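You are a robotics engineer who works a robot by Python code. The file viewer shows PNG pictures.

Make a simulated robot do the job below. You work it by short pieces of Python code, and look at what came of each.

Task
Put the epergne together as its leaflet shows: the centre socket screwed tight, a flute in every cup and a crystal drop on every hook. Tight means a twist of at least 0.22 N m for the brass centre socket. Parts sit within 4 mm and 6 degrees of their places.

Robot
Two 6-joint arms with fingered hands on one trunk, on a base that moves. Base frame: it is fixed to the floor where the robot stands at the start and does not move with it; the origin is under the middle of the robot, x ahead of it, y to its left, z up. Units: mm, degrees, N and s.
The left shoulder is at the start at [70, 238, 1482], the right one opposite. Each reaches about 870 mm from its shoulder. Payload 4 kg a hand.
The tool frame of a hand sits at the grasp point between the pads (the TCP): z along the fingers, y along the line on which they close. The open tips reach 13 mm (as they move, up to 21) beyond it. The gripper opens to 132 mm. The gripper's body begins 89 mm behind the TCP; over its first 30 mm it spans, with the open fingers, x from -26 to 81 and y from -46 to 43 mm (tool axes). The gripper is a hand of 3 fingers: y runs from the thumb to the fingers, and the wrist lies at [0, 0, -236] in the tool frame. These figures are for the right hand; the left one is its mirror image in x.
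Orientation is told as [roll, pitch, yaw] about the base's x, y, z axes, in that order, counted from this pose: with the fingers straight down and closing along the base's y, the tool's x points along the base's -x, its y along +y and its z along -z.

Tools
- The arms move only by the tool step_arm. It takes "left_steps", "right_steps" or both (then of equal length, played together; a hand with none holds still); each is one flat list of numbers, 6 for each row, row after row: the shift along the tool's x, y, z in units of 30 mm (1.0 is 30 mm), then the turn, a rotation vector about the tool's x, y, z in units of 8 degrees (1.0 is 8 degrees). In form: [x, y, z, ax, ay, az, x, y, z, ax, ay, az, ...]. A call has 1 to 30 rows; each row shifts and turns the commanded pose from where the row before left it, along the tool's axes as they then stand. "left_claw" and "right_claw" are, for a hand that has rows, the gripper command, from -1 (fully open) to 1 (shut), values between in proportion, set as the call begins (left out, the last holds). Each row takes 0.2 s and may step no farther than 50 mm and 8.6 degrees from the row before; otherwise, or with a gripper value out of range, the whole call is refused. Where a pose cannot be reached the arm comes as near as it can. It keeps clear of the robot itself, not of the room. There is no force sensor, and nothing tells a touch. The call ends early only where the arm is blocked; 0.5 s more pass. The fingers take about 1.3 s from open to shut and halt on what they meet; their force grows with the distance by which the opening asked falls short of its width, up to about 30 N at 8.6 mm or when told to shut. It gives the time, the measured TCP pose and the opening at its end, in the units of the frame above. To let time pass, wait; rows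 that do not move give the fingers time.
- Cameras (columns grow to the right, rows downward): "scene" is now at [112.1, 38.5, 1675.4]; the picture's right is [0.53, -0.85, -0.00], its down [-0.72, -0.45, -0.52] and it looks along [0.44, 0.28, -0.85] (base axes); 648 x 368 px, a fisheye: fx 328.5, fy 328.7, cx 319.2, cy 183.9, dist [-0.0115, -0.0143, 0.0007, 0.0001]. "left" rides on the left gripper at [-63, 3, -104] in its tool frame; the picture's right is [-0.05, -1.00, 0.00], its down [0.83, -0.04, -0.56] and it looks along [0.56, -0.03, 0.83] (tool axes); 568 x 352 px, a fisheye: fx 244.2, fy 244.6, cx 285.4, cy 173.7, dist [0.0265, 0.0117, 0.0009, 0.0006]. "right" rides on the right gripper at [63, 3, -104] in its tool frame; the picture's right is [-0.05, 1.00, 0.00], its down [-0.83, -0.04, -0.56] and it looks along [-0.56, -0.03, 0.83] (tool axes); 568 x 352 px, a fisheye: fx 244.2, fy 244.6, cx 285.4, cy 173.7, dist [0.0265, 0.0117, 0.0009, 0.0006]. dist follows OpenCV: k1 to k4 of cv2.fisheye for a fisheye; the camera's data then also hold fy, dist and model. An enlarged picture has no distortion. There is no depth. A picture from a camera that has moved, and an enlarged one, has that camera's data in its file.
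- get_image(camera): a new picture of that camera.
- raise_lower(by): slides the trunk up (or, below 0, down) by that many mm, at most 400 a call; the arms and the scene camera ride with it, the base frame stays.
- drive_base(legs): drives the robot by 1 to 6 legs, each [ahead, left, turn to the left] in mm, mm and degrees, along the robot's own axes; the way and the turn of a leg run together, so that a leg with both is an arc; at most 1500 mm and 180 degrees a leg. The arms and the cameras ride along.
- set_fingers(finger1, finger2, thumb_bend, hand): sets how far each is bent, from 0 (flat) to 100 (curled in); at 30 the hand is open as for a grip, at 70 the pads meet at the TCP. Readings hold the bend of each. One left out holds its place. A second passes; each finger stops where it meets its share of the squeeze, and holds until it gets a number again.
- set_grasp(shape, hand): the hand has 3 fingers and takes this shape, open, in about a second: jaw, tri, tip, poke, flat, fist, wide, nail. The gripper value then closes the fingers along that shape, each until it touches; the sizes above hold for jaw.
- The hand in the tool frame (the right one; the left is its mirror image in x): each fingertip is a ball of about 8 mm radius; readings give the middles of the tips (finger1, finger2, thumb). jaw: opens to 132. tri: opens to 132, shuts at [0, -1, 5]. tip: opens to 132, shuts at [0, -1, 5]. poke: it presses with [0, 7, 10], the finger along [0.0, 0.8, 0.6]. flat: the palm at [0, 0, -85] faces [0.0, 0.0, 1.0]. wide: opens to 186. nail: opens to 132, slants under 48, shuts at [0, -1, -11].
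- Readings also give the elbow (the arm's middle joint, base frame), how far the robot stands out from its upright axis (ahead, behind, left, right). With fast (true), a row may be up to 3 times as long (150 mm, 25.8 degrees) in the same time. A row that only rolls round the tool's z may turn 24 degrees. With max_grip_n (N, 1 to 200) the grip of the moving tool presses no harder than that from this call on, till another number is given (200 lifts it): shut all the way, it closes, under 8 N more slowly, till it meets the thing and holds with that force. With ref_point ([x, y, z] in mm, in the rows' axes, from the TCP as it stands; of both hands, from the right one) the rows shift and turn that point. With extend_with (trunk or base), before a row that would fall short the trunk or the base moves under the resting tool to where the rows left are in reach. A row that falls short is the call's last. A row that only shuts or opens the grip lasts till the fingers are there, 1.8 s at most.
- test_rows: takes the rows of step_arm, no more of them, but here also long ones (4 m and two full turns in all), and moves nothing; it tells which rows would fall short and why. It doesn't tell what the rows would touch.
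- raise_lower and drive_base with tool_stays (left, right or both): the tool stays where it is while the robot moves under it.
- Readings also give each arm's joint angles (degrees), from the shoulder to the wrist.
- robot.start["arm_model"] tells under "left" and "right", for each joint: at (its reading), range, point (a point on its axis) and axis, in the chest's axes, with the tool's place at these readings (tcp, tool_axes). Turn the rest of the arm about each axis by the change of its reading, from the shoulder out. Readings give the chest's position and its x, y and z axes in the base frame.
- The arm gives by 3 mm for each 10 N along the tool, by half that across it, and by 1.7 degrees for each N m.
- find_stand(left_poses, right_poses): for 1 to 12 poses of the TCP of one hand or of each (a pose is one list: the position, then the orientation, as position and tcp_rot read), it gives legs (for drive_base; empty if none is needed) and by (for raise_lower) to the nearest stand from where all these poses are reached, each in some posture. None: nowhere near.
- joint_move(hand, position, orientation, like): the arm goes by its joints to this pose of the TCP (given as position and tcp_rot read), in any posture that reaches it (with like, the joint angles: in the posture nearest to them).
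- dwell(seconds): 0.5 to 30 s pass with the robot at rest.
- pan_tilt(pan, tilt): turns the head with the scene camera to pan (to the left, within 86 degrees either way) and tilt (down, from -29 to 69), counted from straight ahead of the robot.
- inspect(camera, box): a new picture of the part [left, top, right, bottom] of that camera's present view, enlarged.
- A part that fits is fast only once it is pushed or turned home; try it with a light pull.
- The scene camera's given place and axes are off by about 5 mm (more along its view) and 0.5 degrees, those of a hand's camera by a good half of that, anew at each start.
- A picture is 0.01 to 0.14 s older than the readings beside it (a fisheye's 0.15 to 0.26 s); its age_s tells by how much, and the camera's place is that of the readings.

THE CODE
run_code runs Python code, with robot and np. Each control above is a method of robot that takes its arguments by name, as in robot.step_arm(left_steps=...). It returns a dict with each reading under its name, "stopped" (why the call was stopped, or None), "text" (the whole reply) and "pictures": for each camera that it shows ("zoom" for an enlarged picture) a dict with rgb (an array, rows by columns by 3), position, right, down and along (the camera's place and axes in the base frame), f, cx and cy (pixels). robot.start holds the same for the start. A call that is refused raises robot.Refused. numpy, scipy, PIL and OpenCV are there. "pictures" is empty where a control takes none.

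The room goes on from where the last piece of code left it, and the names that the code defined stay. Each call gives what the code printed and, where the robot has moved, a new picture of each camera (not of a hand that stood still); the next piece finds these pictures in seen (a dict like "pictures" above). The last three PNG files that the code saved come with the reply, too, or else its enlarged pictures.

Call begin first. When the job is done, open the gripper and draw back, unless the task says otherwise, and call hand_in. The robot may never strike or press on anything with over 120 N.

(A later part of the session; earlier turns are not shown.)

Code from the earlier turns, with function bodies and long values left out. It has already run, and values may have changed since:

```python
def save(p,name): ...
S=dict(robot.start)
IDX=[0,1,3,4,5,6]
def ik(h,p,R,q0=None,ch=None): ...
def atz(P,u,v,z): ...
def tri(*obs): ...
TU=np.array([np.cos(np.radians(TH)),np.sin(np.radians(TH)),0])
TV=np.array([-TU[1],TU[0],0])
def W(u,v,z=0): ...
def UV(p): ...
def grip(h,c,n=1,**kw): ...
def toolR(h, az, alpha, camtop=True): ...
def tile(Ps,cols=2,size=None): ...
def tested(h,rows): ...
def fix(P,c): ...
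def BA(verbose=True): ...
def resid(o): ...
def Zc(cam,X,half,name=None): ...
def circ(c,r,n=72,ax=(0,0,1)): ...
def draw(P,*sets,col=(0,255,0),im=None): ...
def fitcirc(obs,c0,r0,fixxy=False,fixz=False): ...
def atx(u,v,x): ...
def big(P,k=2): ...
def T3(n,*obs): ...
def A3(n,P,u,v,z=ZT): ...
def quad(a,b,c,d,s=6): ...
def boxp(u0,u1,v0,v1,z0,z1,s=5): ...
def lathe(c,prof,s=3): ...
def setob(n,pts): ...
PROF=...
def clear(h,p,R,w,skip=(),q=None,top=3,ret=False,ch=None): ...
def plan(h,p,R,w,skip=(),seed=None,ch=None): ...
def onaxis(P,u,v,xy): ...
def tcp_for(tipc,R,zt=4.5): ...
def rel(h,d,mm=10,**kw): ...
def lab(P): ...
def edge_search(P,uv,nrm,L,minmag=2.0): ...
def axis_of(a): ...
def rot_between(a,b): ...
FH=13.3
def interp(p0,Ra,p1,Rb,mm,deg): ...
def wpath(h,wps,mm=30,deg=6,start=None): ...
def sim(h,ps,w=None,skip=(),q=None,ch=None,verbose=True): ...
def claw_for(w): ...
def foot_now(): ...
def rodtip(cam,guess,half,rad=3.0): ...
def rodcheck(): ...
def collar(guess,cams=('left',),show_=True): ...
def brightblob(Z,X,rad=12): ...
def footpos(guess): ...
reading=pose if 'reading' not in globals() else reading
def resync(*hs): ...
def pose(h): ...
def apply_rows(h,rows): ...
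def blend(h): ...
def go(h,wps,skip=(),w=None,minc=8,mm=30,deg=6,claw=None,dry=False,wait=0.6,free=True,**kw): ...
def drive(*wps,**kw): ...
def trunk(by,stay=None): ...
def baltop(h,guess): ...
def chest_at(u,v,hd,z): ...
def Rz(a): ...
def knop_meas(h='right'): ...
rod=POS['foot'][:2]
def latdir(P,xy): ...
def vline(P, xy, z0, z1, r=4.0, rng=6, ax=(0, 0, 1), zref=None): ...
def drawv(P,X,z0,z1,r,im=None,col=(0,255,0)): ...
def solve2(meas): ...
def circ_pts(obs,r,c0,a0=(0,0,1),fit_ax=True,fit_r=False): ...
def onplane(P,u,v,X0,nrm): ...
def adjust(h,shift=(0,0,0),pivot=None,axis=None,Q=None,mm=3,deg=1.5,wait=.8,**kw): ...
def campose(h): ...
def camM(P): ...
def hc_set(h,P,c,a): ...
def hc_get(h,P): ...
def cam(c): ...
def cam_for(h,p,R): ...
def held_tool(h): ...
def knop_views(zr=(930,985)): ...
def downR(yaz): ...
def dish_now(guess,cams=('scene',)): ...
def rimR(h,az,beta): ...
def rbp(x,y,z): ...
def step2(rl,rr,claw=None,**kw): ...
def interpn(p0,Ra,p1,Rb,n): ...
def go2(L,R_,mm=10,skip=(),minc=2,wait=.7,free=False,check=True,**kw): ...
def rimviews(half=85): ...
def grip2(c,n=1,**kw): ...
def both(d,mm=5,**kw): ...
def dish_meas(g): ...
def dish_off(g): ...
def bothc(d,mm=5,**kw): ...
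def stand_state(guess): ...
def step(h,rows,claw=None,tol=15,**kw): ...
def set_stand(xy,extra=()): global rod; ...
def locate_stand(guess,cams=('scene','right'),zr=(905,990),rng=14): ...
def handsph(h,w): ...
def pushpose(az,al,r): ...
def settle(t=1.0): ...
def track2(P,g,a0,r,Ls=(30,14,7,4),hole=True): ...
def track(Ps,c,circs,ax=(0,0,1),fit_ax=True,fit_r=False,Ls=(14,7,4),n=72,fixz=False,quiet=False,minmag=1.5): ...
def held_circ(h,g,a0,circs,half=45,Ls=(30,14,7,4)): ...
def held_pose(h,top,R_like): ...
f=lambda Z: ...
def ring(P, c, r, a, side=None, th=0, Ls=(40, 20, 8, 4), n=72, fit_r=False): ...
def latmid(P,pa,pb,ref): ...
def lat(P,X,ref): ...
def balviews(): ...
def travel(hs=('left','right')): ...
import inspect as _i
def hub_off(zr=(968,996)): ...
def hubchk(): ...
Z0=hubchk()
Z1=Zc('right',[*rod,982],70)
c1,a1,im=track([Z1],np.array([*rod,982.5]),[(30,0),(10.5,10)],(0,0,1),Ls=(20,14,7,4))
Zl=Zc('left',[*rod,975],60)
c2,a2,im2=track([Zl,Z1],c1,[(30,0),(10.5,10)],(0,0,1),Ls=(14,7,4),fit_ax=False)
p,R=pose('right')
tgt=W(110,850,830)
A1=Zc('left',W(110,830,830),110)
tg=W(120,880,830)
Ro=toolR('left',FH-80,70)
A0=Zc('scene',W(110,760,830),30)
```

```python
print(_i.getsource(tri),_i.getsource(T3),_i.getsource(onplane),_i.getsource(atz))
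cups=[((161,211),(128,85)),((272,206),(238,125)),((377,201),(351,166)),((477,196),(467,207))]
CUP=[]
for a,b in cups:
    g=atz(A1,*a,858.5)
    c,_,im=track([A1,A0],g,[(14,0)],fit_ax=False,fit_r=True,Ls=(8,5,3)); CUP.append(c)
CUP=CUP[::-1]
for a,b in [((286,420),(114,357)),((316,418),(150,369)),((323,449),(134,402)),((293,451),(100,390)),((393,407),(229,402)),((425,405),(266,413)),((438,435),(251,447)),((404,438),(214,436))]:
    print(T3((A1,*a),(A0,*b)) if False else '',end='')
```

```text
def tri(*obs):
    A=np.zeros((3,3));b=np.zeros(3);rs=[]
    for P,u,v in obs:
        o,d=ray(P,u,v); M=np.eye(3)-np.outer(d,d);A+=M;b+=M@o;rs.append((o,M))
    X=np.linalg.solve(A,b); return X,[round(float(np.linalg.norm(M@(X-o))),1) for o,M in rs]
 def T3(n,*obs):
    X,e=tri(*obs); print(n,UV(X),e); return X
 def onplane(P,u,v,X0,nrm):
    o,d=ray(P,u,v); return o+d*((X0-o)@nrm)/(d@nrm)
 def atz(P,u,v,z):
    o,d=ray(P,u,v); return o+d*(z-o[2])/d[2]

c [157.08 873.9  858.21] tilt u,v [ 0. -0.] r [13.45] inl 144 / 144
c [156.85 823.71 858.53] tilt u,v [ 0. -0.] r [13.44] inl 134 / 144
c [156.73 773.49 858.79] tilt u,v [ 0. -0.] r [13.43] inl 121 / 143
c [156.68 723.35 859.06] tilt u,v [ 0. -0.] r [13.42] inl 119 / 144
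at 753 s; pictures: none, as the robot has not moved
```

```python
for a,b in [((286,420),(114,357)),((316,418),(150,369)),((323,449),(134,402)),((293,451),(100,390)),((393,407),(229,402)),((425,405),(266,413)),((438,435),(251,447)),((404,438),(214,436))]:
    T3('blk',(A1,*a),(A0,*b))
Zs=[Zc('left',W(120,720,830),50),Zc('left',W(120,770,830),55)]
save(tile(Zs),'a.png'); A2=Zs
for az,al in [(-40,50),(-60,40),(-60,20),(-90,10),(-90,30)]:
    Ro=toolR('left',FH+az,al); print(az,al,end=' '); plan('left',W(110,900,900)-10*Ro[:,2],Ro,130)
```

```text
blk [ 62.59 830.82 827.26] [0.8, 0.8]
blk [ 64.07 816.64 824.25] [1.1, 1.1]
blk [ 50.32 816.29 821.88] [1.6, 1.6]
blk [ 49.48 830.02 824.07] [1.2, 1.2]
blk [ 63.62 781.54 826.05] [0.3, 0.3]
blk [ 64.23 766.31 825.42] [1.2, 1.2]
blk [ 49.7  765.09 824.74] [1.8, 1.8]
blk [ 49.37 780.49 824.38] [1.0, 1.0]
-40 50 ik 37.6 [ 45.66   9.26   0.    10.75  63.94 -59.45 -23.23] [(61.4, 'arm3', 'ttip'), (63.4, 'armrack', 'ttip'), (64.0, 'arm2', 'ttip')]
-60 40 ik 58.0 [ 50.32   7.02   0.    10.75  45.1  -65.43 -26.82] [(58.3, 'arm3', 'ttip'), (64.1, 'armrack', 'ttip'), (74.2, 'arm2', 'ttip')]
-60 20 ik 35.2 [ 53.11   1.7    0.    10.75  22.59 -61.6  -14.25] [(56.6, 'arm3', 'ftip'), (65.1, 'armrack', 'ttip'), (74.1, 'arm2', 'ttip')]
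-90 10 ik 42.5 [ 54.49  -2.09   0.    10.75   7.68 -63.68 -34.57] [(42.4, 'arm3', 'ftip'), (63.9, 'arm2', 'ftip'), (65.5, 'armrack', 'ttip')]
-90 30 ik 79.4 [ 54.14   2.8    0.    10.75  25.11 -70.8  -42.86] [(41.7, 'arm3', 'ftip'), (64.8, 'armrack', 'ttip'), (68.2, 'arm2', 'ftip')]
at 753 s; pictures: a.png
```

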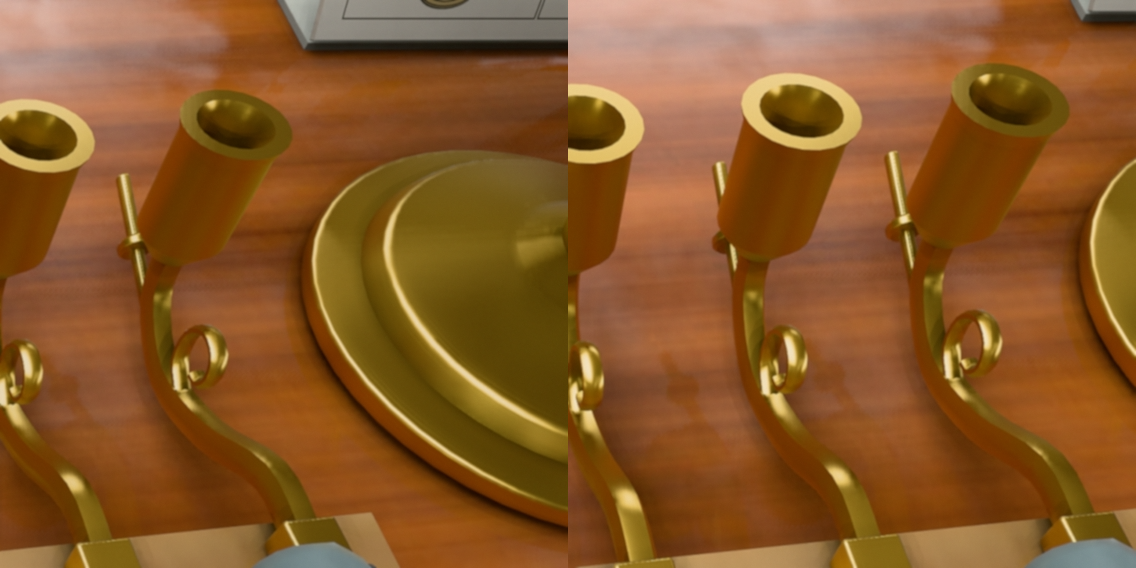

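```python
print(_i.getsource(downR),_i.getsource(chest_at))
def Rcup(th,inner='fingers'):
    y=np.radians(FH+th+(180 if inner=='fingers' else 0)); Y=np.array([np.cos(y),np.sin(y),0]); Z=np.array([0,0,-1.]); return np.column_stack([np.cross(Y,Z),Y,Z])
def Dv(th): return np.cos(np.radians(th))*TU+np.sin(np.radians(th))*TV
ch=chest_at(-300,420,0,1450)
print(ch)
```

```text
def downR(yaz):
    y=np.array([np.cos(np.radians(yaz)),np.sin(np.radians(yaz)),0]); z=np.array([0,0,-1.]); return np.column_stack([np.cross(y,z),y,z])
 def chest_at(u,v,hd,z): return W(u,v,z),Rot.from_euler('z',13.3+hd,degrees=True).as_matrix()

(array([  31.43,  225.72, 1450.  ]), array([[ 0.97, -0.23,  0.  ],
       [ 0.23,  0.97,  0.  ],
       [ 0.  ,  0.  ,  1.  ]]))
at 753 s; pictures: none, as the robot has not moved
```

```python
def iks(h,p,R,ch,seeds=None):
    best=None
    for j6 in (-120,0,120):
      for j4 in (0,):
        q,e=ik(h,np.array(p,float),R,[10,10,0,90,j4,-80,j6],ch)
        if best is None or e<best[1]-.5: best=(q,e)
    return best
r3=np.array([*rod,0])
for bu,bv,hd,z in [(-300,420,0,1450),(-290,420,0,1430)]:
  ch=chest_at(bu,bv,hd,z); print(bu,bv,hd,z)
  for inner in('fingers','thumb'):
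    for nm,p,th in [('far',W(157,874,842),0),('near',W(157,723,842),0),('up',W(157,723,1065),0),('hov',r3+119.5*Dv(45)+[0,0,1065],45),('in',r3+119.5*Dv(45)+[0,0,1010],45),('135',r3+119.5*Dv(135)+[0,0,1050],135)]:
        q,e=iks('left',p,Rcup(th,inner),ch); print(' ',inner,nm,round(e,1),q[IDX].round(0))
  for az in (70,90,100):
    Ro=toolR('right',FH+az,90); q,e=iks('right',np.array([*rod,975])-165*Ro[:,2],Ro,ch); print('  obs',az,round(e,1),q[IDX].round(0),end=' '); clear('right',np.array([*rod,975])-165*Ro[:,2],Ro,130,q=q,ch=ch)
```

```text
-300 420 0 1450
  fingers far 0.0 [ 14.  26.  60.  25. -77. 167.]
  fingers near 20.8 [ 10.  10.  72.  11. -83. 172.]
  fingers up 22.0 [  11.   20.  110.   24. -115. -172.]
  fingers hov 12.3 [  26.    1.   91.    1. -115. -135.]
  fingers in 0.0 [  24.    1.   85.    1. -109. -135.]
  fingers 135 30.3 [  -8.    7.  129.   10. -115.  -39.]
  thumb far 0.0 [ 14.  26.  60.  25. -77. -13.]
  thumb near 0.0 [  9.   9.  74.   9. -84.  -2.]
  thumb up 22.0 [  11.   20.  110.   24. -115.    8.]
  thumb hov 12.2 [  26.    1.   91.    1. -115.   45.]
  thumb in 0.0 [  24.    1.   85.    1. -109.   45.]
  thumb 135 30.3 [  -8.    7.  129.   10. -115.  141.]
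  obs 70 0.0 [-11.  -2.  77.  96. -71. -25.] [(70.5, 'droprack', 'flange'), (73.3, 'flute0', 'wrist'), (84.6, 'dish', 'ftip')]
  obs 90 0.0 [ 16.   1.  45.  90. -91. -28.] [(29.0, 'droprack', 'wrist'), (47.4, 'flute1', 'wrist'), (59.2, 'flute2', 'wrist')]
  obs 100 12.1 [ 38.   0.  11.  83. -96. -41.] [(35.9, 'droprack', 'wrist'), (51.6, 'flute2', 'wrist'), (65.1, 'flute3', 'wrist')]
-290 420 0 1430
  fingers far 0.0 [ 10.  28.  68.  28. -80. 170.]
  fingers near 24.9 [  8.  10.  79.  11. -88. 172.]
  fingers up 29.9 [   9.   25.  115.   32. -115. -167.]
  fingers hov 28.8 [  24.    1.   96.    1. -115. -135.]
  fingers in 0.0 [  23.    1.   90.    1. -113. -135.]
  fingers 135 38.0 [  -9.   19.  133.   27. -115.  -27.]
  thumb far 0.0 [ 10.  28.  68.  28. -80. -10.]
  thumb near 0.0 [  6.  10.  81.  10. -88.  -1.]
  thumb up 29.9 [   9.   25.  115.   32. -115.   13.]
  thumb hov 28.8 [  24.    1.   96.    1. -115.   45.]
  thumb in 0.0 [  23.    1.   90.    1. -113.   45.]
  thumb 135 38.0 [  -9.   19.  133.   27. -115.  153.]
  obs 70 0.0 [-14.  -3.  84.  95. -71. -22.] [(70.5, 'droprack', 'flange'), (73.3, 'flute0', 'wrist'), (84.6, 'dish', 'ftip')]
  obs 90 0.0 [ 11.   1.  57.  91. -90. -22.] [(29.0, 'droprack', 'wrist'), (47.4, 'flute1', 'wrist'), (59.2, 'flute2', 'wrist')]
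  obs 100 0.0 [ 32.   0.  24.  84. -98. -34.] [(35.9, 'droprack', 'wrist'), (51.6, 'flute2', 'wrist'), (65.1, 'flute3', 'wrist')]
at 753 s; pictures: none, as the robot has not moved
```

```python
p,R=pose('left'); go('left',[(p+[0,0,120],None),(W(20,800,1060),toolR('left',FH+20,50))])
drive([*W(-300,420)[:2],13.3])
robot.pan_tilt(pan=22,tilt=55); settle(.6)
for nm,p,th in [('far',W(157,874,842),0),('up',W(157,723,1000),0),('hov',r3+119.5*Dv(45)+[0,0,1045],45),('135',r3+119.5*Dv(135)+[0,0,1012],135)]:
    q,e=iks('left',p,Rcup(th,'thumb'),None); print(nm,round(e,1),q[IDX].round(0))
print(UV(pose('left')[0]),UV(pose('right')[0]),S['chest position'])
```

```text
sim left: n=10 ikerr 0.0 dq 11 qend [-12. -14. 115.   4. -56.  67.] j1min -14.0 [(85.7, 'armrack', 'ftip'), (97.7, 'arm2', 'ttip'), (98.5, 'arm1', 'ttip')]
Traceback (most recent call last):
  File "code143", line 2, in <module>
    p,R=pose('left'); go('left',[(p+[0,0,120],None),(W(20,800,1060),toolR('left',FH+20,50))])
                      ~~^^^^^^^^^^^^^^^^^^^^^^^^^^^^^^^^^^^^^^^^^^^^^^^^^^^^^^^^^^^^^^^^^^^^^
  File "code57", line 27, in go
    rows=rows_from(ps,*pose(h)); tested(h,rows); r=step(h,rows,claw,**kw)
                                 ~~~~~~^^^^^^^^
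  File "code21", line 11, in tested
    if 'fall short' in t: raise RuntimeError('NOT MOVED: '+t[:500])
                          ^^^^^^^^^^^^^^^^^^^^^^^^^^^^^^^^^^^^^^^^^
RuntimeError: NOT MOVED: left hand would fall short: row 10 (row 10: the arm would meet the robot's body; short by 7.0 mm and 3.0 degrees; no clear posture reaches the last pose from here; it does with the base -100.0 mm ahead and 0.0 to the left; it does with the tool turned by [-8.0, -5.0, -12.0] degrees about the base axes; with extend_with the robot looks for a place from which the rows are in reach)
left fingertips at the last pose, as now bent (base frame): [[225.0, 737.0, 1066.0], [212.0, 729.0, 1047.0], [298.0,
at 753 s; pictures: scene
```

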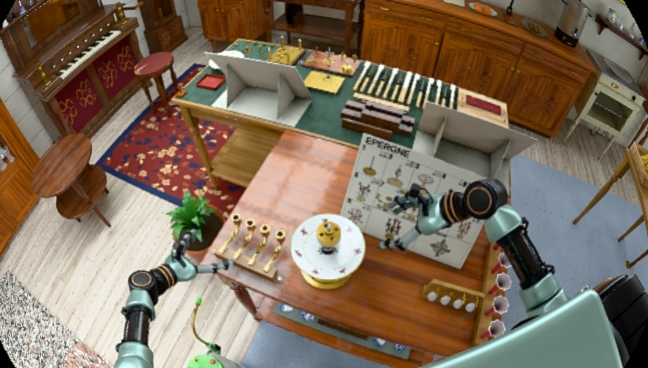

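```python
p,R=pose('left'); go('left',[(p+[0,0,120],None),(W(0,890,1110),toolR('left',FH+20,50))])
drive([*W(-300,420)[:2],13.3])
robot.pan_tilt(pan=22,tilt=55); settle(.6)
for nm,p,th in [('far',W(157,874,842),0),('up',W(157,723,1000),0),('hov',r3+119.5*Dv(45)+[0,0,1045],45),('135',r3+119.5*Dv(135)+[0,0,1012],135)]:
    q,e=iks('left',p,Rcup(th,'thumb'),None); print(nm,round(e,1),q[IDX].round(0))
print(UV(pose('left')[0]),UV(pose('right')[0]),S['chest position'])
```

```text
sim left: n=10 ikerr 0.0 dq 11 qend [ -3.  10. 117.  18. -64.  81.] j1min 10.0 [(85.7, 'armrack', 'ftip'), (97.7, 'arm2', 'ttip'), (98.5, 'arm1', 'ttip')]
left at [   0.    890.69 1109.2 ] err [-0.2  0.7 -0.8] 0.2 w 128.9
STOPPED: stopped in leg 1: the robot was blocked (the scanner: something stands in the base's way); the commanded pose is now the measured one
base [-310.38  409.69] 33.3 t 760.0
far 54.6 [ 48.  -9.  11.  -7. -51. -24.]
up 17.9 [ 38. -23.  48. -15. -90. -18.]
hov 59.7 [ 68. -23.   2.   2. -71.  32.]
135 68.0 [  17.  -23.   80.  -11. -104.  108.]
[  31.67  912.08 1108.6 ] [ 199.91  460.97 1063.5 ] [26.9, 218.0, 1481.0]
at 762 s; pictures: scene, right, left
```

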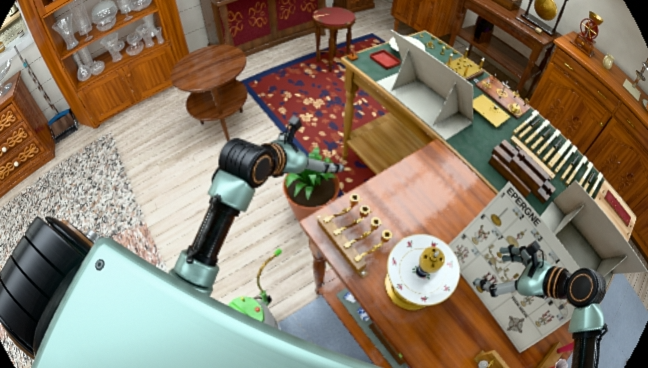

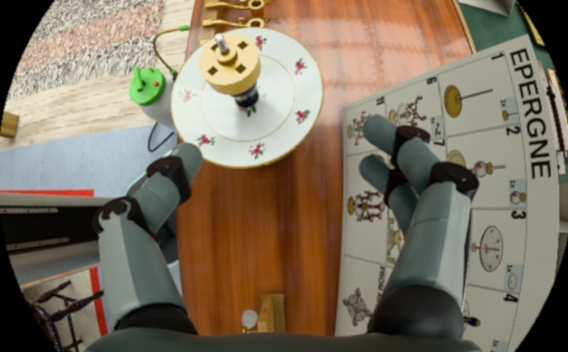

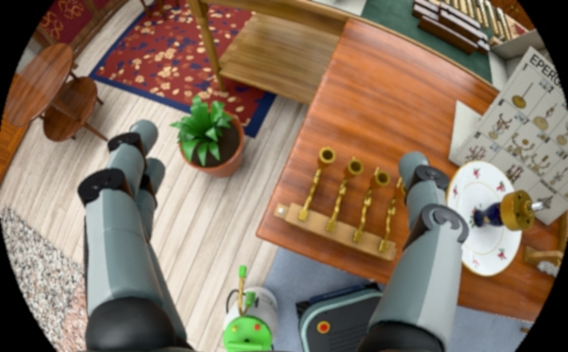

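```python
drive([*W(-345,392)[:2],13.3+33.3],[*W(-345,392)[:2],13.3])
drive([*W(-305,415)[:2],13.3])
for nm,p,th in [('far',W(157,874,842),0),('up',W(157,723,1000),0),('hov',r3+119.5*Dv(45)+[0,0,1045],45),('135',r3+119.5*Dv(135)+[0,0,1012],135)]:
    q,e=iks('left',p,Rcup(th,'thumb'),None); print(nm,round(e,1),q[IDX].round(0))
print(UV(pose('left')[0]),UV(pose('right')[0]),S['chest position'])
```

```text
base [-344.98  394.13] -0.2 t 765.3
base [-297.48  412.09] -0.2 t 767.4
far 0.0 [ 17.  24.  50.  25. -70. -16.]
up 0.0 [   8.   14.   98.   14. -106.    2.]
hov 0.0 [  24.    2.   86.    2. -110.   45.]
135 0.0 [  -7.    3.  119.    3. -112.  137.]
[ 259.11  642.32 1109.5 ] [ 150.34  175.21 1064.2 ] [34.2, 221.4, 1480.6]
at 767 s; pictures: scene, right, left
```

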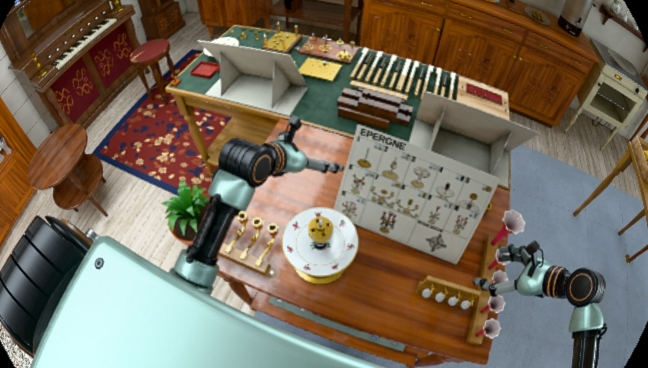

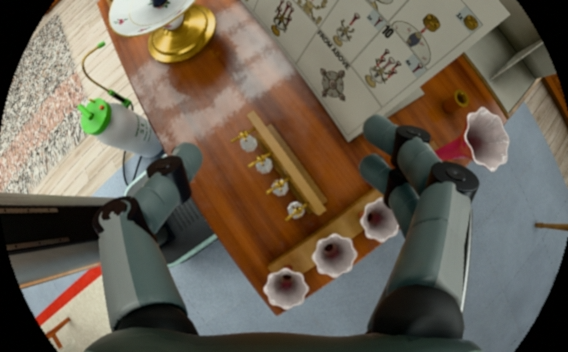

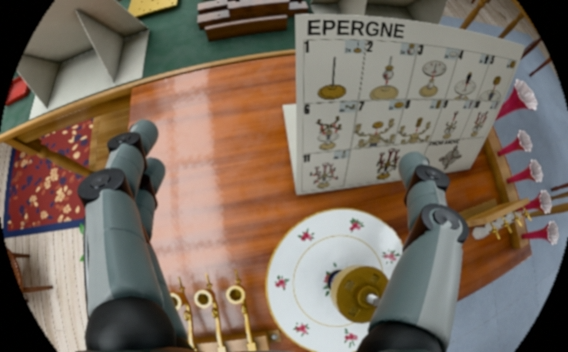

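```python
F0=Zc('scene',W(220,68,900),80); F1=Zc('right',W(140,68,900),90); F2=Zc('right',W(330,68,920),90); D1=Zc('right',W(150,200,860),60)
save(F0,'a.png'); save(tile([F1,F2]),'b.png'); save(tile([D1,Zc('scene',W(150,200,850),40)]),'c.png')
```

```text
at 767 s; pictures: a.png, b.png, c.png
```

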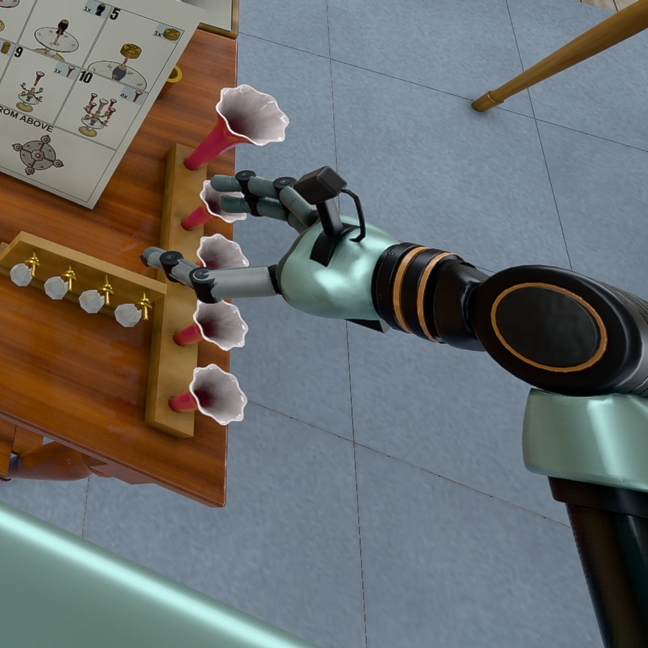

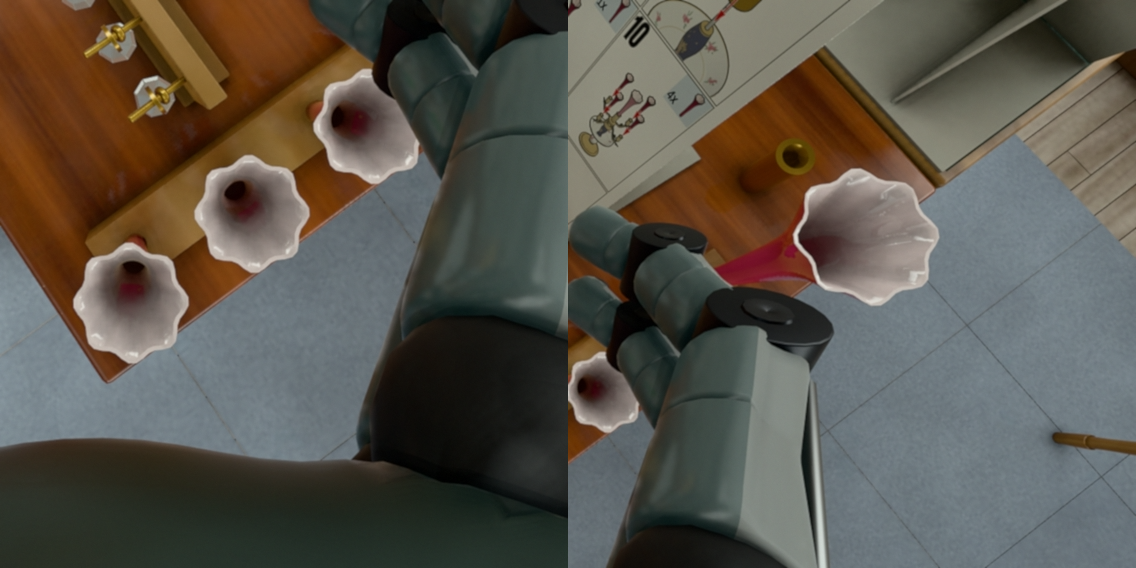

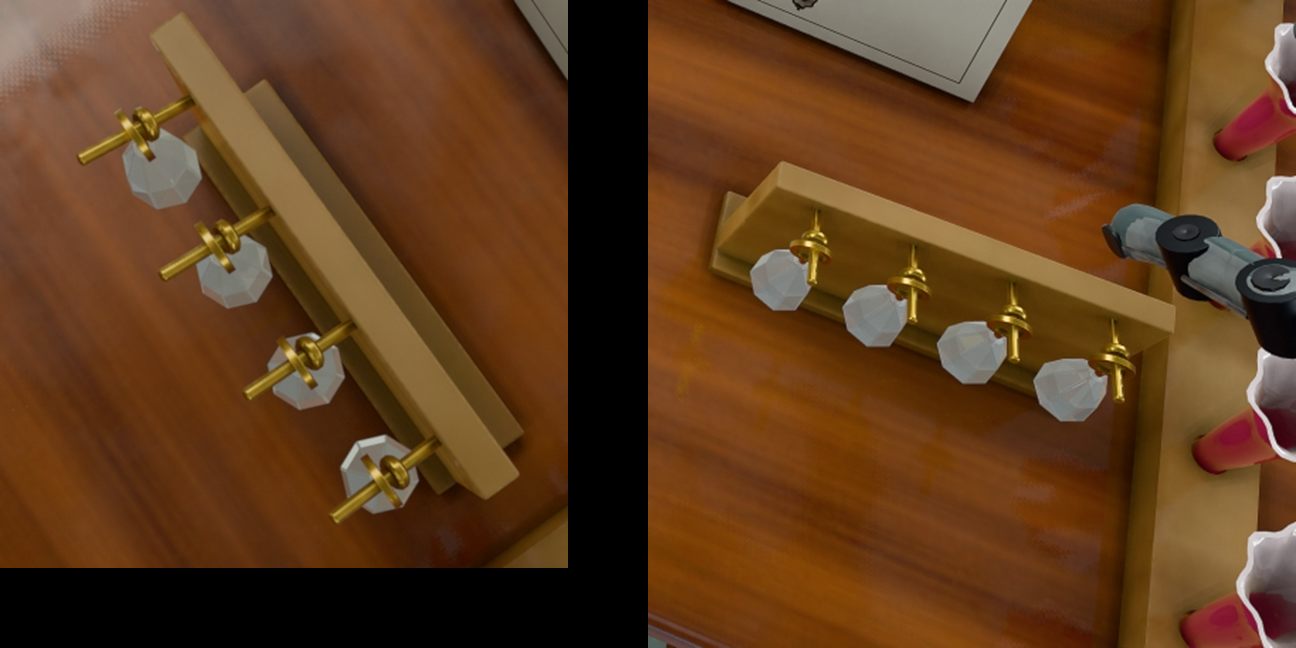

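```python
T3('f0',(F0,218,394),(F1,131,303)); T3('f1',(F0,221,325),(F1,252,213)); T3('tall',(F0,252,115),(F2,866-568,236))
grip('left',claw_for(48))
c=CUP[0].copy()
go('left',[(W(190,740,1040),Rcup(0,'thumb')),(np.array([*c[:2],885]),None)],deg=6,minc=5)
Zl=Zc('left',c-40*TU,100); Zs_=Zc('scene',c-40*TU-[0,0,10],35)
save(tile([Zl,Zs_],2,600),'a.png')
```

```text
f0 [ 72.87  67.02 890.45] [0.0, 0.0]
f1 [145.87  64.33 883.7 ] [1.0, 1.0]
tall [368.37  73.41 959.74] [1.7, 1.7]
left width 42.2 bend [58.0, 59.0, 57.0] tips [[-12.6, 28.8, 5.6], [11.9, 27.4, 4.9], [-0.3, -29.8, 2.1]]
sim left: n=21 ikerr 0.0 dq 6 qend [  8.  10.  77.  10. -86.  -2.] j1min 10.0 [(18.3, 'arm0', 'ttip'), (33.0, 'dish', 'fmid'), (33.4, 'hub', 'cam')]
left at [153.87 723.51 883.6 ] err [-2.8 -0.5 -1.4] 0.4 w 47.3
at 775 s; pictures: scene, left, a.png
```

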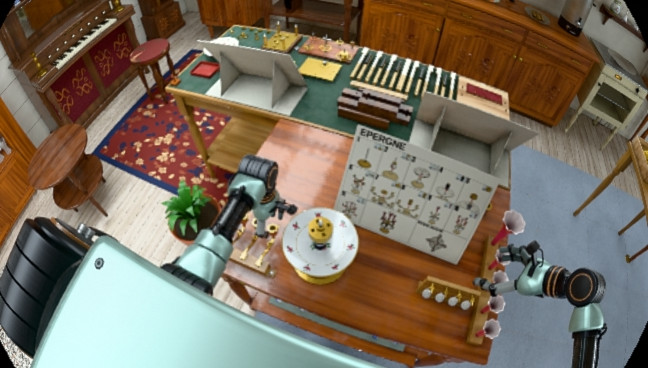

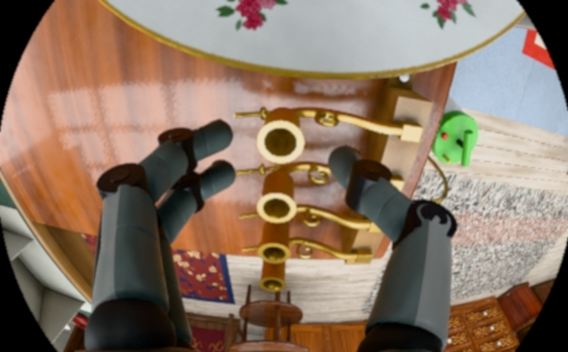

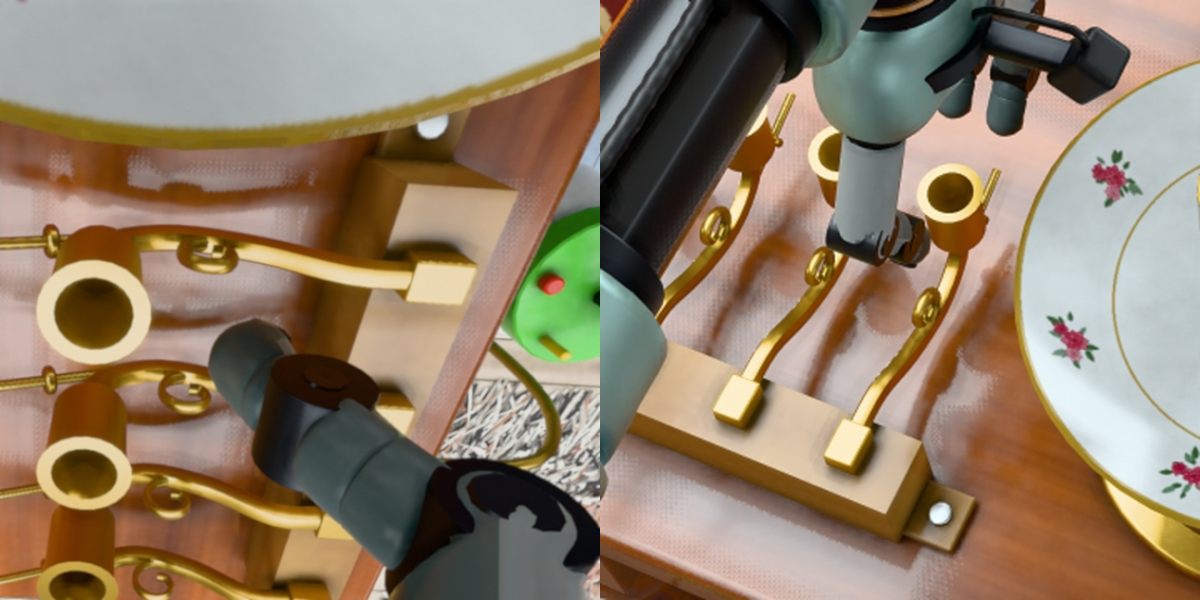

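```python
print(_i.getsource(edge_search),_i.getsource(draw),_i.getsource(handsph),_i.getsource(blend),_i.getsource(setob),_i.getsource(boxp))
c,_,im=track([Zl,Zs_],CUP[0],[(13.45,0)],fit_ax=False,fit_r=True,Ls=(14,8,5,3))
c2,_,im=track([Zl],CUP[0],[(13.45,0)],fit_ax=False,Ls=(14,8,5,3))
k=568/600; k2=648/600
for a,b in [((416,262),(853,418)),((476,265),(838,448)),((461,304),(825,459)),((407,302),(842,420))]: pass
Zb=Zc('left',W(57,723,822),25); Zb2=Zc('scene',W(57,723,822),27)
save(tile([Zb,Zb2]),'a.png')
for z in (855,850,846,842): print(z,end=' '); clear('left',np.array([*c[:2],z]),Rcup(0,'thumb'),40,skip=['arm0'])
```

```text
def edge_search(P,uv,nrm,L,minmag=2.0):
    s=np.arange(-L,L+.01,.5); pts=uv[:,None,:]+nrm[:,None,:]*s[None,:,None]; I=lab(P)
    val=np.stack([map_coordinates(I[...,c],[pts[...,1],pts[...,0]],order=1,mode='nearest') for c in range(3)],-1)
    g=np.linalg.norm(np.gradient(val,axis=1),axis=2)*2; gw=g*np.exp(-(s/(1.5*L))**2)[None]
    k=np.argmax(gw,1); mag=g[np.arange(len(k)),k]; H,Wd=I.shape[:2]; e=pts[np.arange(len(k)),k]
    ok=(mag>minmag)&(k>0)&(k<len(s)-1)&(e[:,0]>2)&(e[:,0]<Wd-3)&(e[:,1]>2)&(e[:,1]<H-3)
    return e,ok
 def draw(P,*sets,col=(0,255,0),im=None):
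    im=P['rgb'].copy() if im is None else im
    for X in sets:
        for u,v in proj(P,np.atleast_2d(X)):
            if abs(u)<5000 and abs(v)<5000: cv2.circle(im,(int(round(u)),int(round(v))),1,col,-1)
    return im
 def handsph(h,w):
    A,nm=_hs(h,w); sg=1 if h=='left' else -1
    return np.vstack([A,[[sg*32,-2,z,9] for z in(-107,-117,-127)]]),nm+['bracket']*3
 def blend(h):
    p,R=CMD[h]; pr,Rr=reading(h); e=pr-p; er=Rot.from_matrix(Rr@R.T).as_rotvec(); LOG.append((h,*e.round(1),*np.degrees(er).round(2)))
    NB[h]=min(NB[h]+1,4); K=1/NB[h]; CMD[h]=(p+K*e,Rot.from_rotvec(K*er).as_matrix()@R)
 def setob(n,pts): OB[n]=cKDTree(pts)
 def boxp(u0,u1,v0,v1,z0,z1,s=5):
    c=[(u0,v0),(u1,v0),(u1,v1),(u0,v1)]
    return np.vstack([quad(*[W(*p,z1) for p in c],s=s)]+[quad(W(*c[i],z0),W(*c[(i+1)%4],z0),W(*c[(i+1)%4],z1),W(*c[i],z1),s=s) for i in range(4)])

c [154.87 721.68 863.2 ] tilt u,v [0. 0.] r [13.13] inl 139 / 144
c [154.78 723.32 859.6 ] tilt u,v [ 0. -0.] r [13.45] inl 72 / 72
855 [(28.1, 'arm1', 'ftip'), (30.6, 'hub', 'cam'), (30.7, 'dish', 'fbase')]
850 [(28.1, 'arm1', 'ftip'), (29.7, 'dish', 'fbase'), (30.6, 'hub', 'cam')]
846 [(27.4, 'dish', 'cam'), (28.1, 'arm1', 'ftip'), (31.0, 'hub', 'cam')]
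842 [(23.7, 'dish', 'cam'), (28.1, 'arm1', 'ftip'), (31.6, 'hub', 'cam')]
at 775 s; pictures: a.png
```

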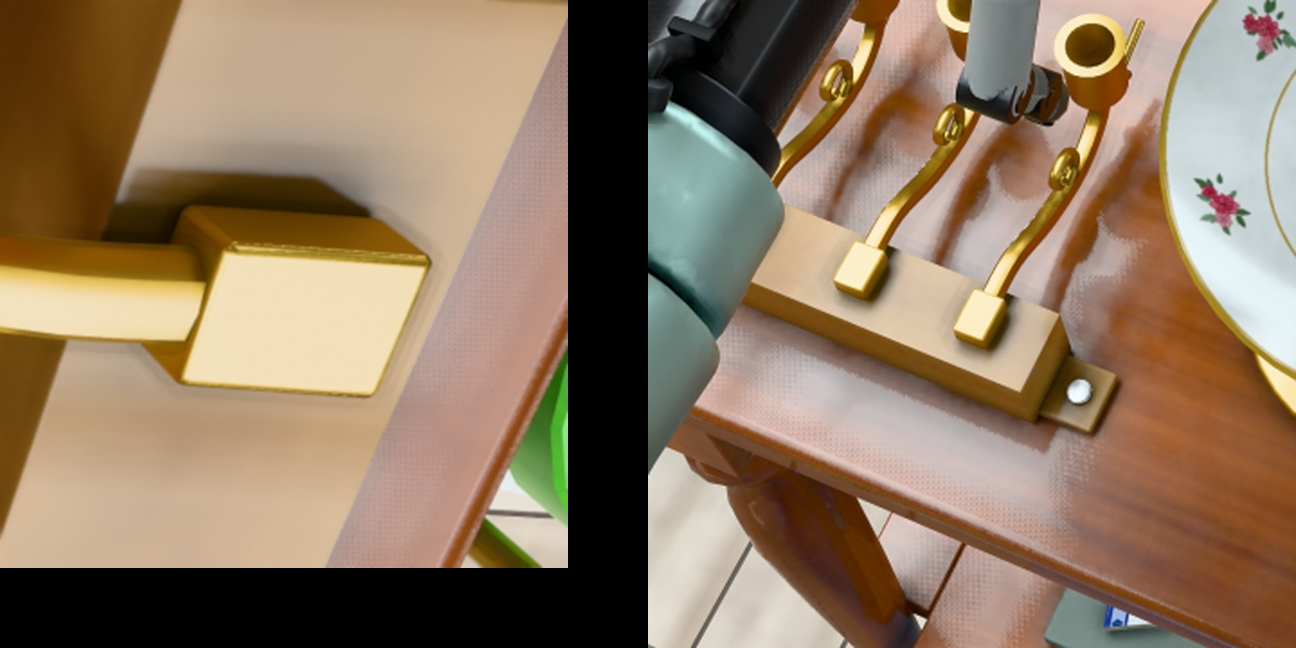

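```python
B=np.array([atz(Zb,*q,825.5) for q in [(230,248),(430,261),(375,398),(182,384)]]); print(np.array([UV(b) for b in B]),UV(B.mean(0)))
print(UV(atz(Zb,187,207,815.5)),UV(atz(Zb,380,218,815.5)))
def in_tool(h,P,X):
    # point seen by hand camera P -> tool frame (free of reading noise)
    P0=cam_for(h,np.zeros(3),np.eye(3)); return P0['position']+camM(P0)@(camM(P).T@(np.asarray(X)-P['position']))
def dir_tool(h,P,d):
    P0=cam_for(h,np.zeros(3),np.eye(3)); return camM(P0)@(camM(P).T@np.asarray(d))
ct=in_tool('left',Zl,c2); print(ct)
p,R=pose('left'); d=R@(ct-[0,-.5,-11]); print(d)
rel('left',[d[0],d[1],0]); rel('left',[0,0,d[2]],mm=6); settle(.6)
Zl=Zc('left',c2,60); c3,_,im=track([Zl],c2,[(13.45,0)],fit_ax=False,Ls=(14,8,5,3)); print(in_tool('left',Zl,c3))
grip('left',claw_for(20),n=5); settle(.6); print(S['left_width'],S['left_fingertips'])
Zl=Zc('left',c2,60); c3,a3,im=track([Zl],c2,[(13.45,0)],Ls=(14,8,5,3)); print(in_tool('left',Zl,c3))
save(im[0],'a.png')
```

```text
[[ 63.19 717.94 825.5 ]
 [ 46.4  718.   825.5 ]
 [ 46.03 730.33 825.5 ]
 [ 62.94 730.09 825.5 ]] [ 54.64 724.09 825.5 ]
[ 62.37 718.09 815.5 ] [ 45.42 718.   815.5 ]
[-0.81 -0.24 23.57]
[  0.46  -0.79 -34.57]
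c [154.79 724.08 859.31] tilt u,v [ 0. -0.] r [13.45] inl 69 / 72
[-0.72 -1.67 -9.06]
left width 21.2 bend [65.0, 65.0, 64.0] tips [[-11.2, 16.3, 4.2], [11.4, 16.8, 3.8], [0.0, -18.3, 4.2]]
18.9 [[-12.0, 17.5, 5.5], [12.2, 17.0, 5.2], [-0.3, -19.5, 5.8]]
c [155.1  722.7  858.85] tilt u,v [1.85 0.18] r [13.45] inl 72 / 72
[-0.42  0.1  -8.77]
at 781 s; pictures: scene, left, a.png
```

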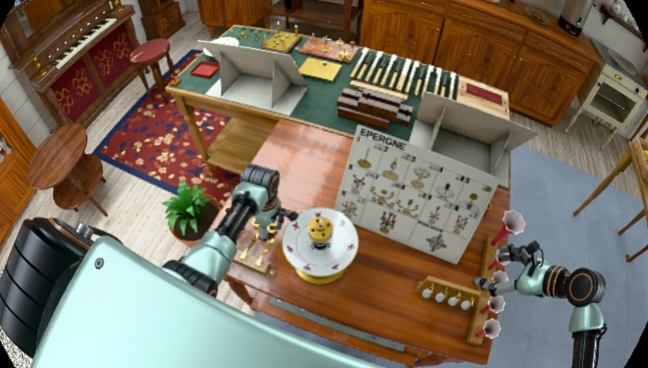

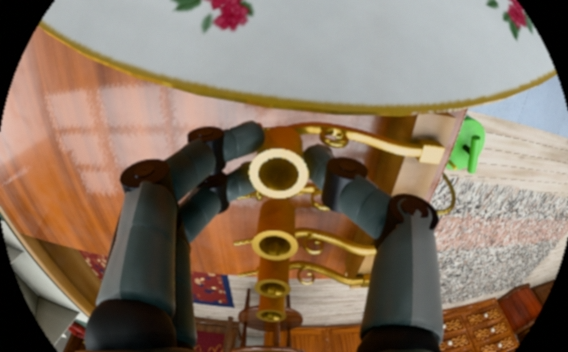

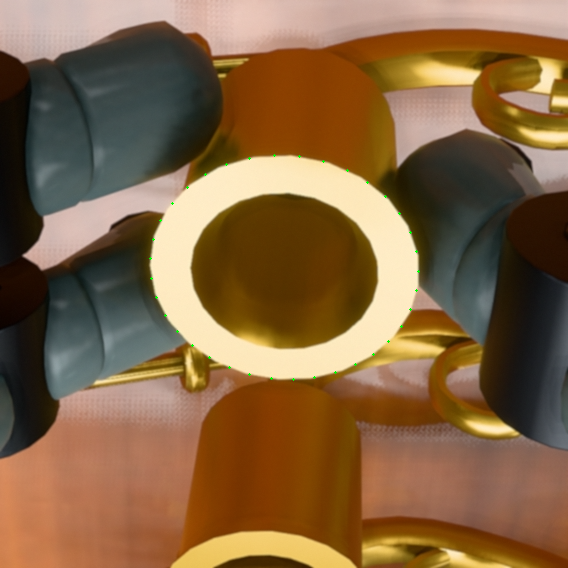

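```python
grip('left',claw_for(15),n=4); settle(.5); print(S['left_width'],S['left_fingertips'])
Za=Zc('left',W(100,723,830),110)
rel('left',[0,0,12],mm=2); settle(.6); print(S['left_width'],S['left_fingertips'],reading('left')[0]-pose('left')[0])
Zb=Zc('left',W(100,723,842),110); Zs_=Zc('scene',W(80,723,830),27)
save(tile([Za,Zb,Zs_],3,560),'a.png')
```

```text
left width 16.9 bend [67.0, 66.0, 64.0] tips [[-12.3, 14.2, 4.1], [12.8, 15.1, 3.8], [0.2, -18.2, 2.9]]
16.9 [[-12.3, 14.2, 4.1], [11.5, 15.3, 5.0], [0.2, -18.2, 2.9]]
17.3 [[-12.3, 14.2, 4.1], [11.5, 15.3, 5.0], [0.2, -18.2, 2.9]] [-0.65  0.64 -1.03]
at 785 s; pictures: scene, left, a.png
```

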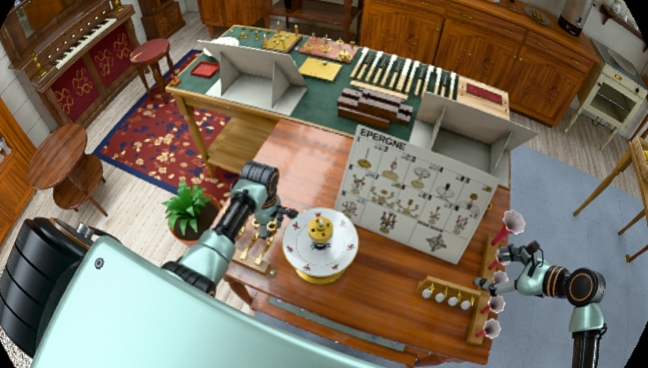

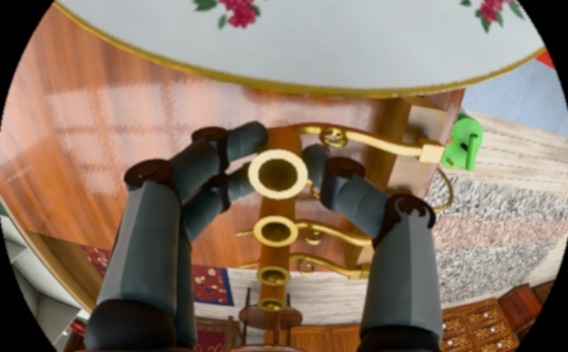

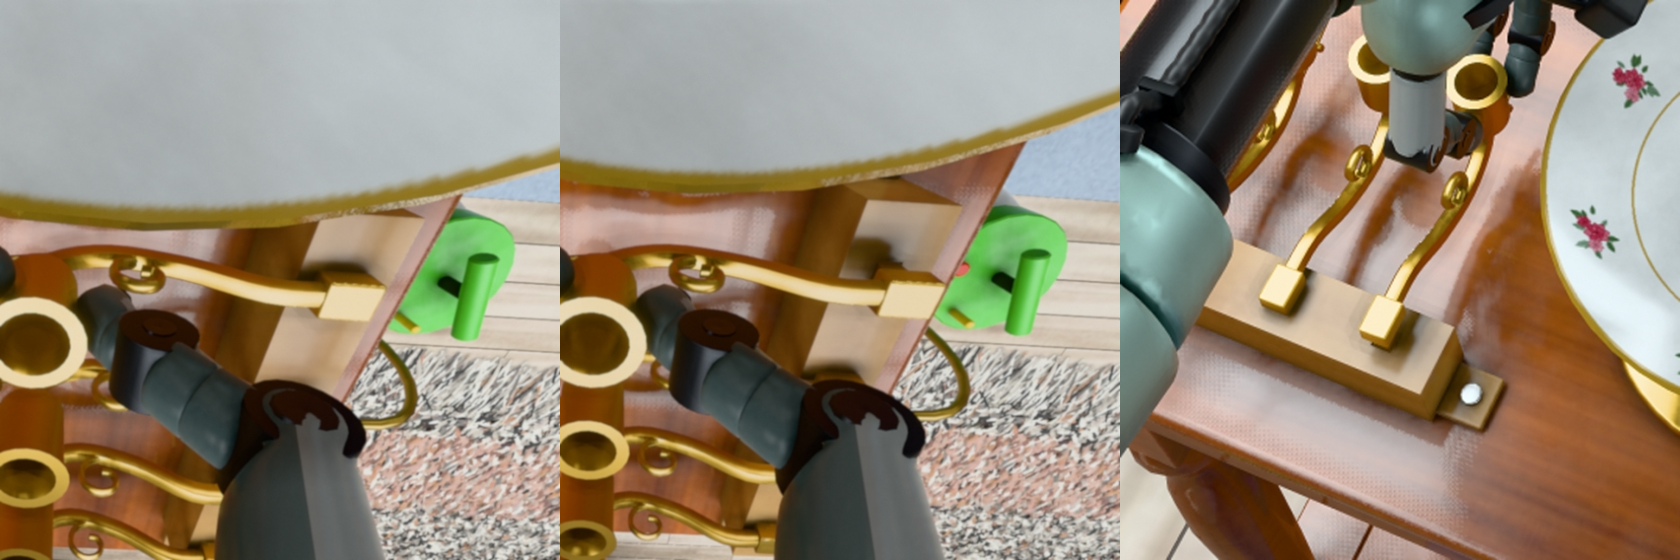

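```python
rel('left',[0,0,22],mm=3); settle(.6)
Zb=Zc('left',W(57,723,850),35); Zs_=Zc('scene',W(70,723,850),27)
save(tile([Zb,Zs_],2,600),'a.png')
Ro=toolR('right',FH+72,90); 
plan('right',np.array([*rod,975])-165*Ro[:,2],Ro,130)
```

```text
ik 0.0 [ -5.09  -2.32   0.    64.87  97.05 -73.72 -31.61] [(61.5, 'droprack', 'wrist'), (66.2, 'flute0', 'wrist'), (84.6, 'dish', 'ftip')]
at 788 s; pictures: scene, left, a.png
```

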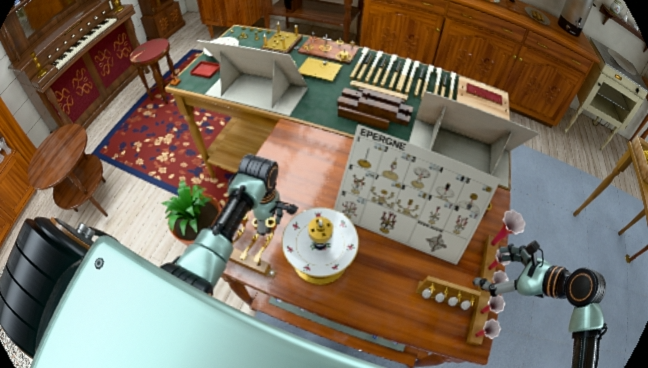

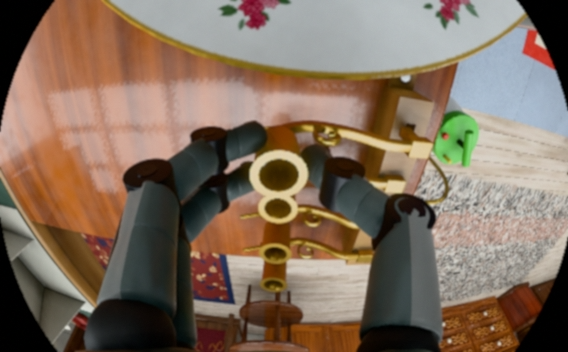

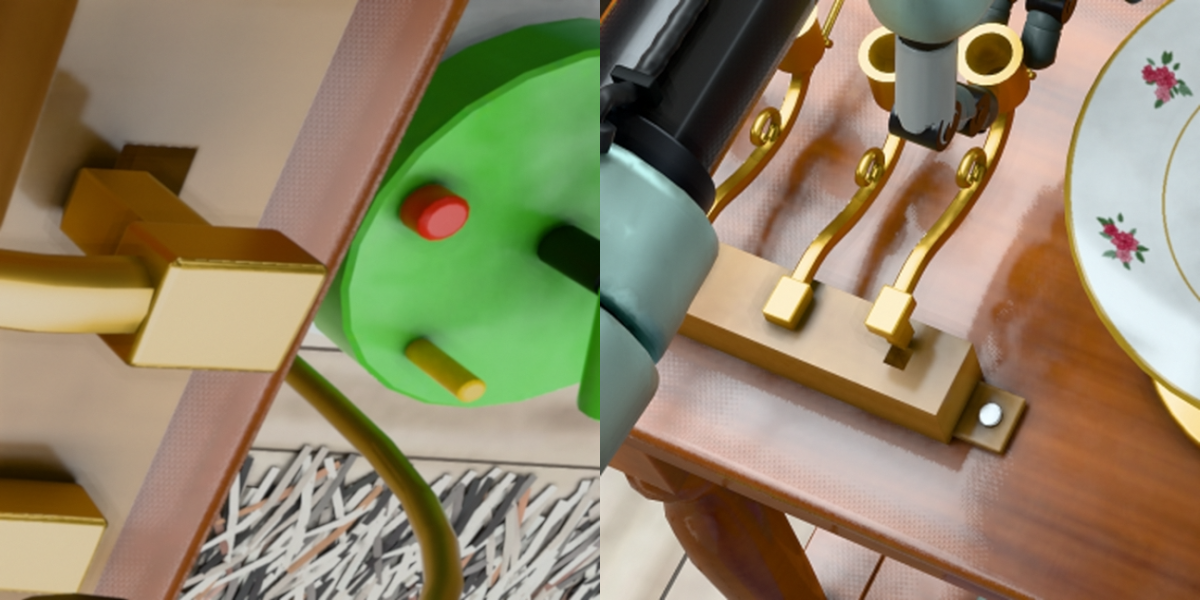

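```python
rel('left',[0,0,150]+15*TV,mm=25); 
Ro=toolR('right',FH+72,88); 
go('right',[(W(110,300,1040),toolR('right',FH+65,70)),(np.array([*rod,980])-165*Ro[:,2],Ro)],claw=-1,w=130)
p,R=pose('left'); X=p+R@[0,-50,30]
Zr=Zc('right',X,60); Zl=Zc('left',X+R@[0,-10,0],100); Zs_=Zc('scene',X,35)
save(Zr,'a.png'); save(Zl,'b.png'); save(Zs_,'c.png'); print(UV(p),S['left_width'])
```

```text
sim right: n=11 ikerr 0.0 dq 8 qend [ -7.  -2.  71.  94. -72. -27.] j1min -2.0 [(76.1, 'droprack', 'wrist'), (78.5, 'flute0', 'wrist'), (91.2, 'dish', 'ftip')]
right at [ 99.09 416.58 984.7 ] err [ 0.2 -2.1 -1.1] 0.5 w 132.0
[ 155.54  737.55 1033.73] 15.8
at 794 s; pictures: scene, right, left, a.png, b.png, c.png
```

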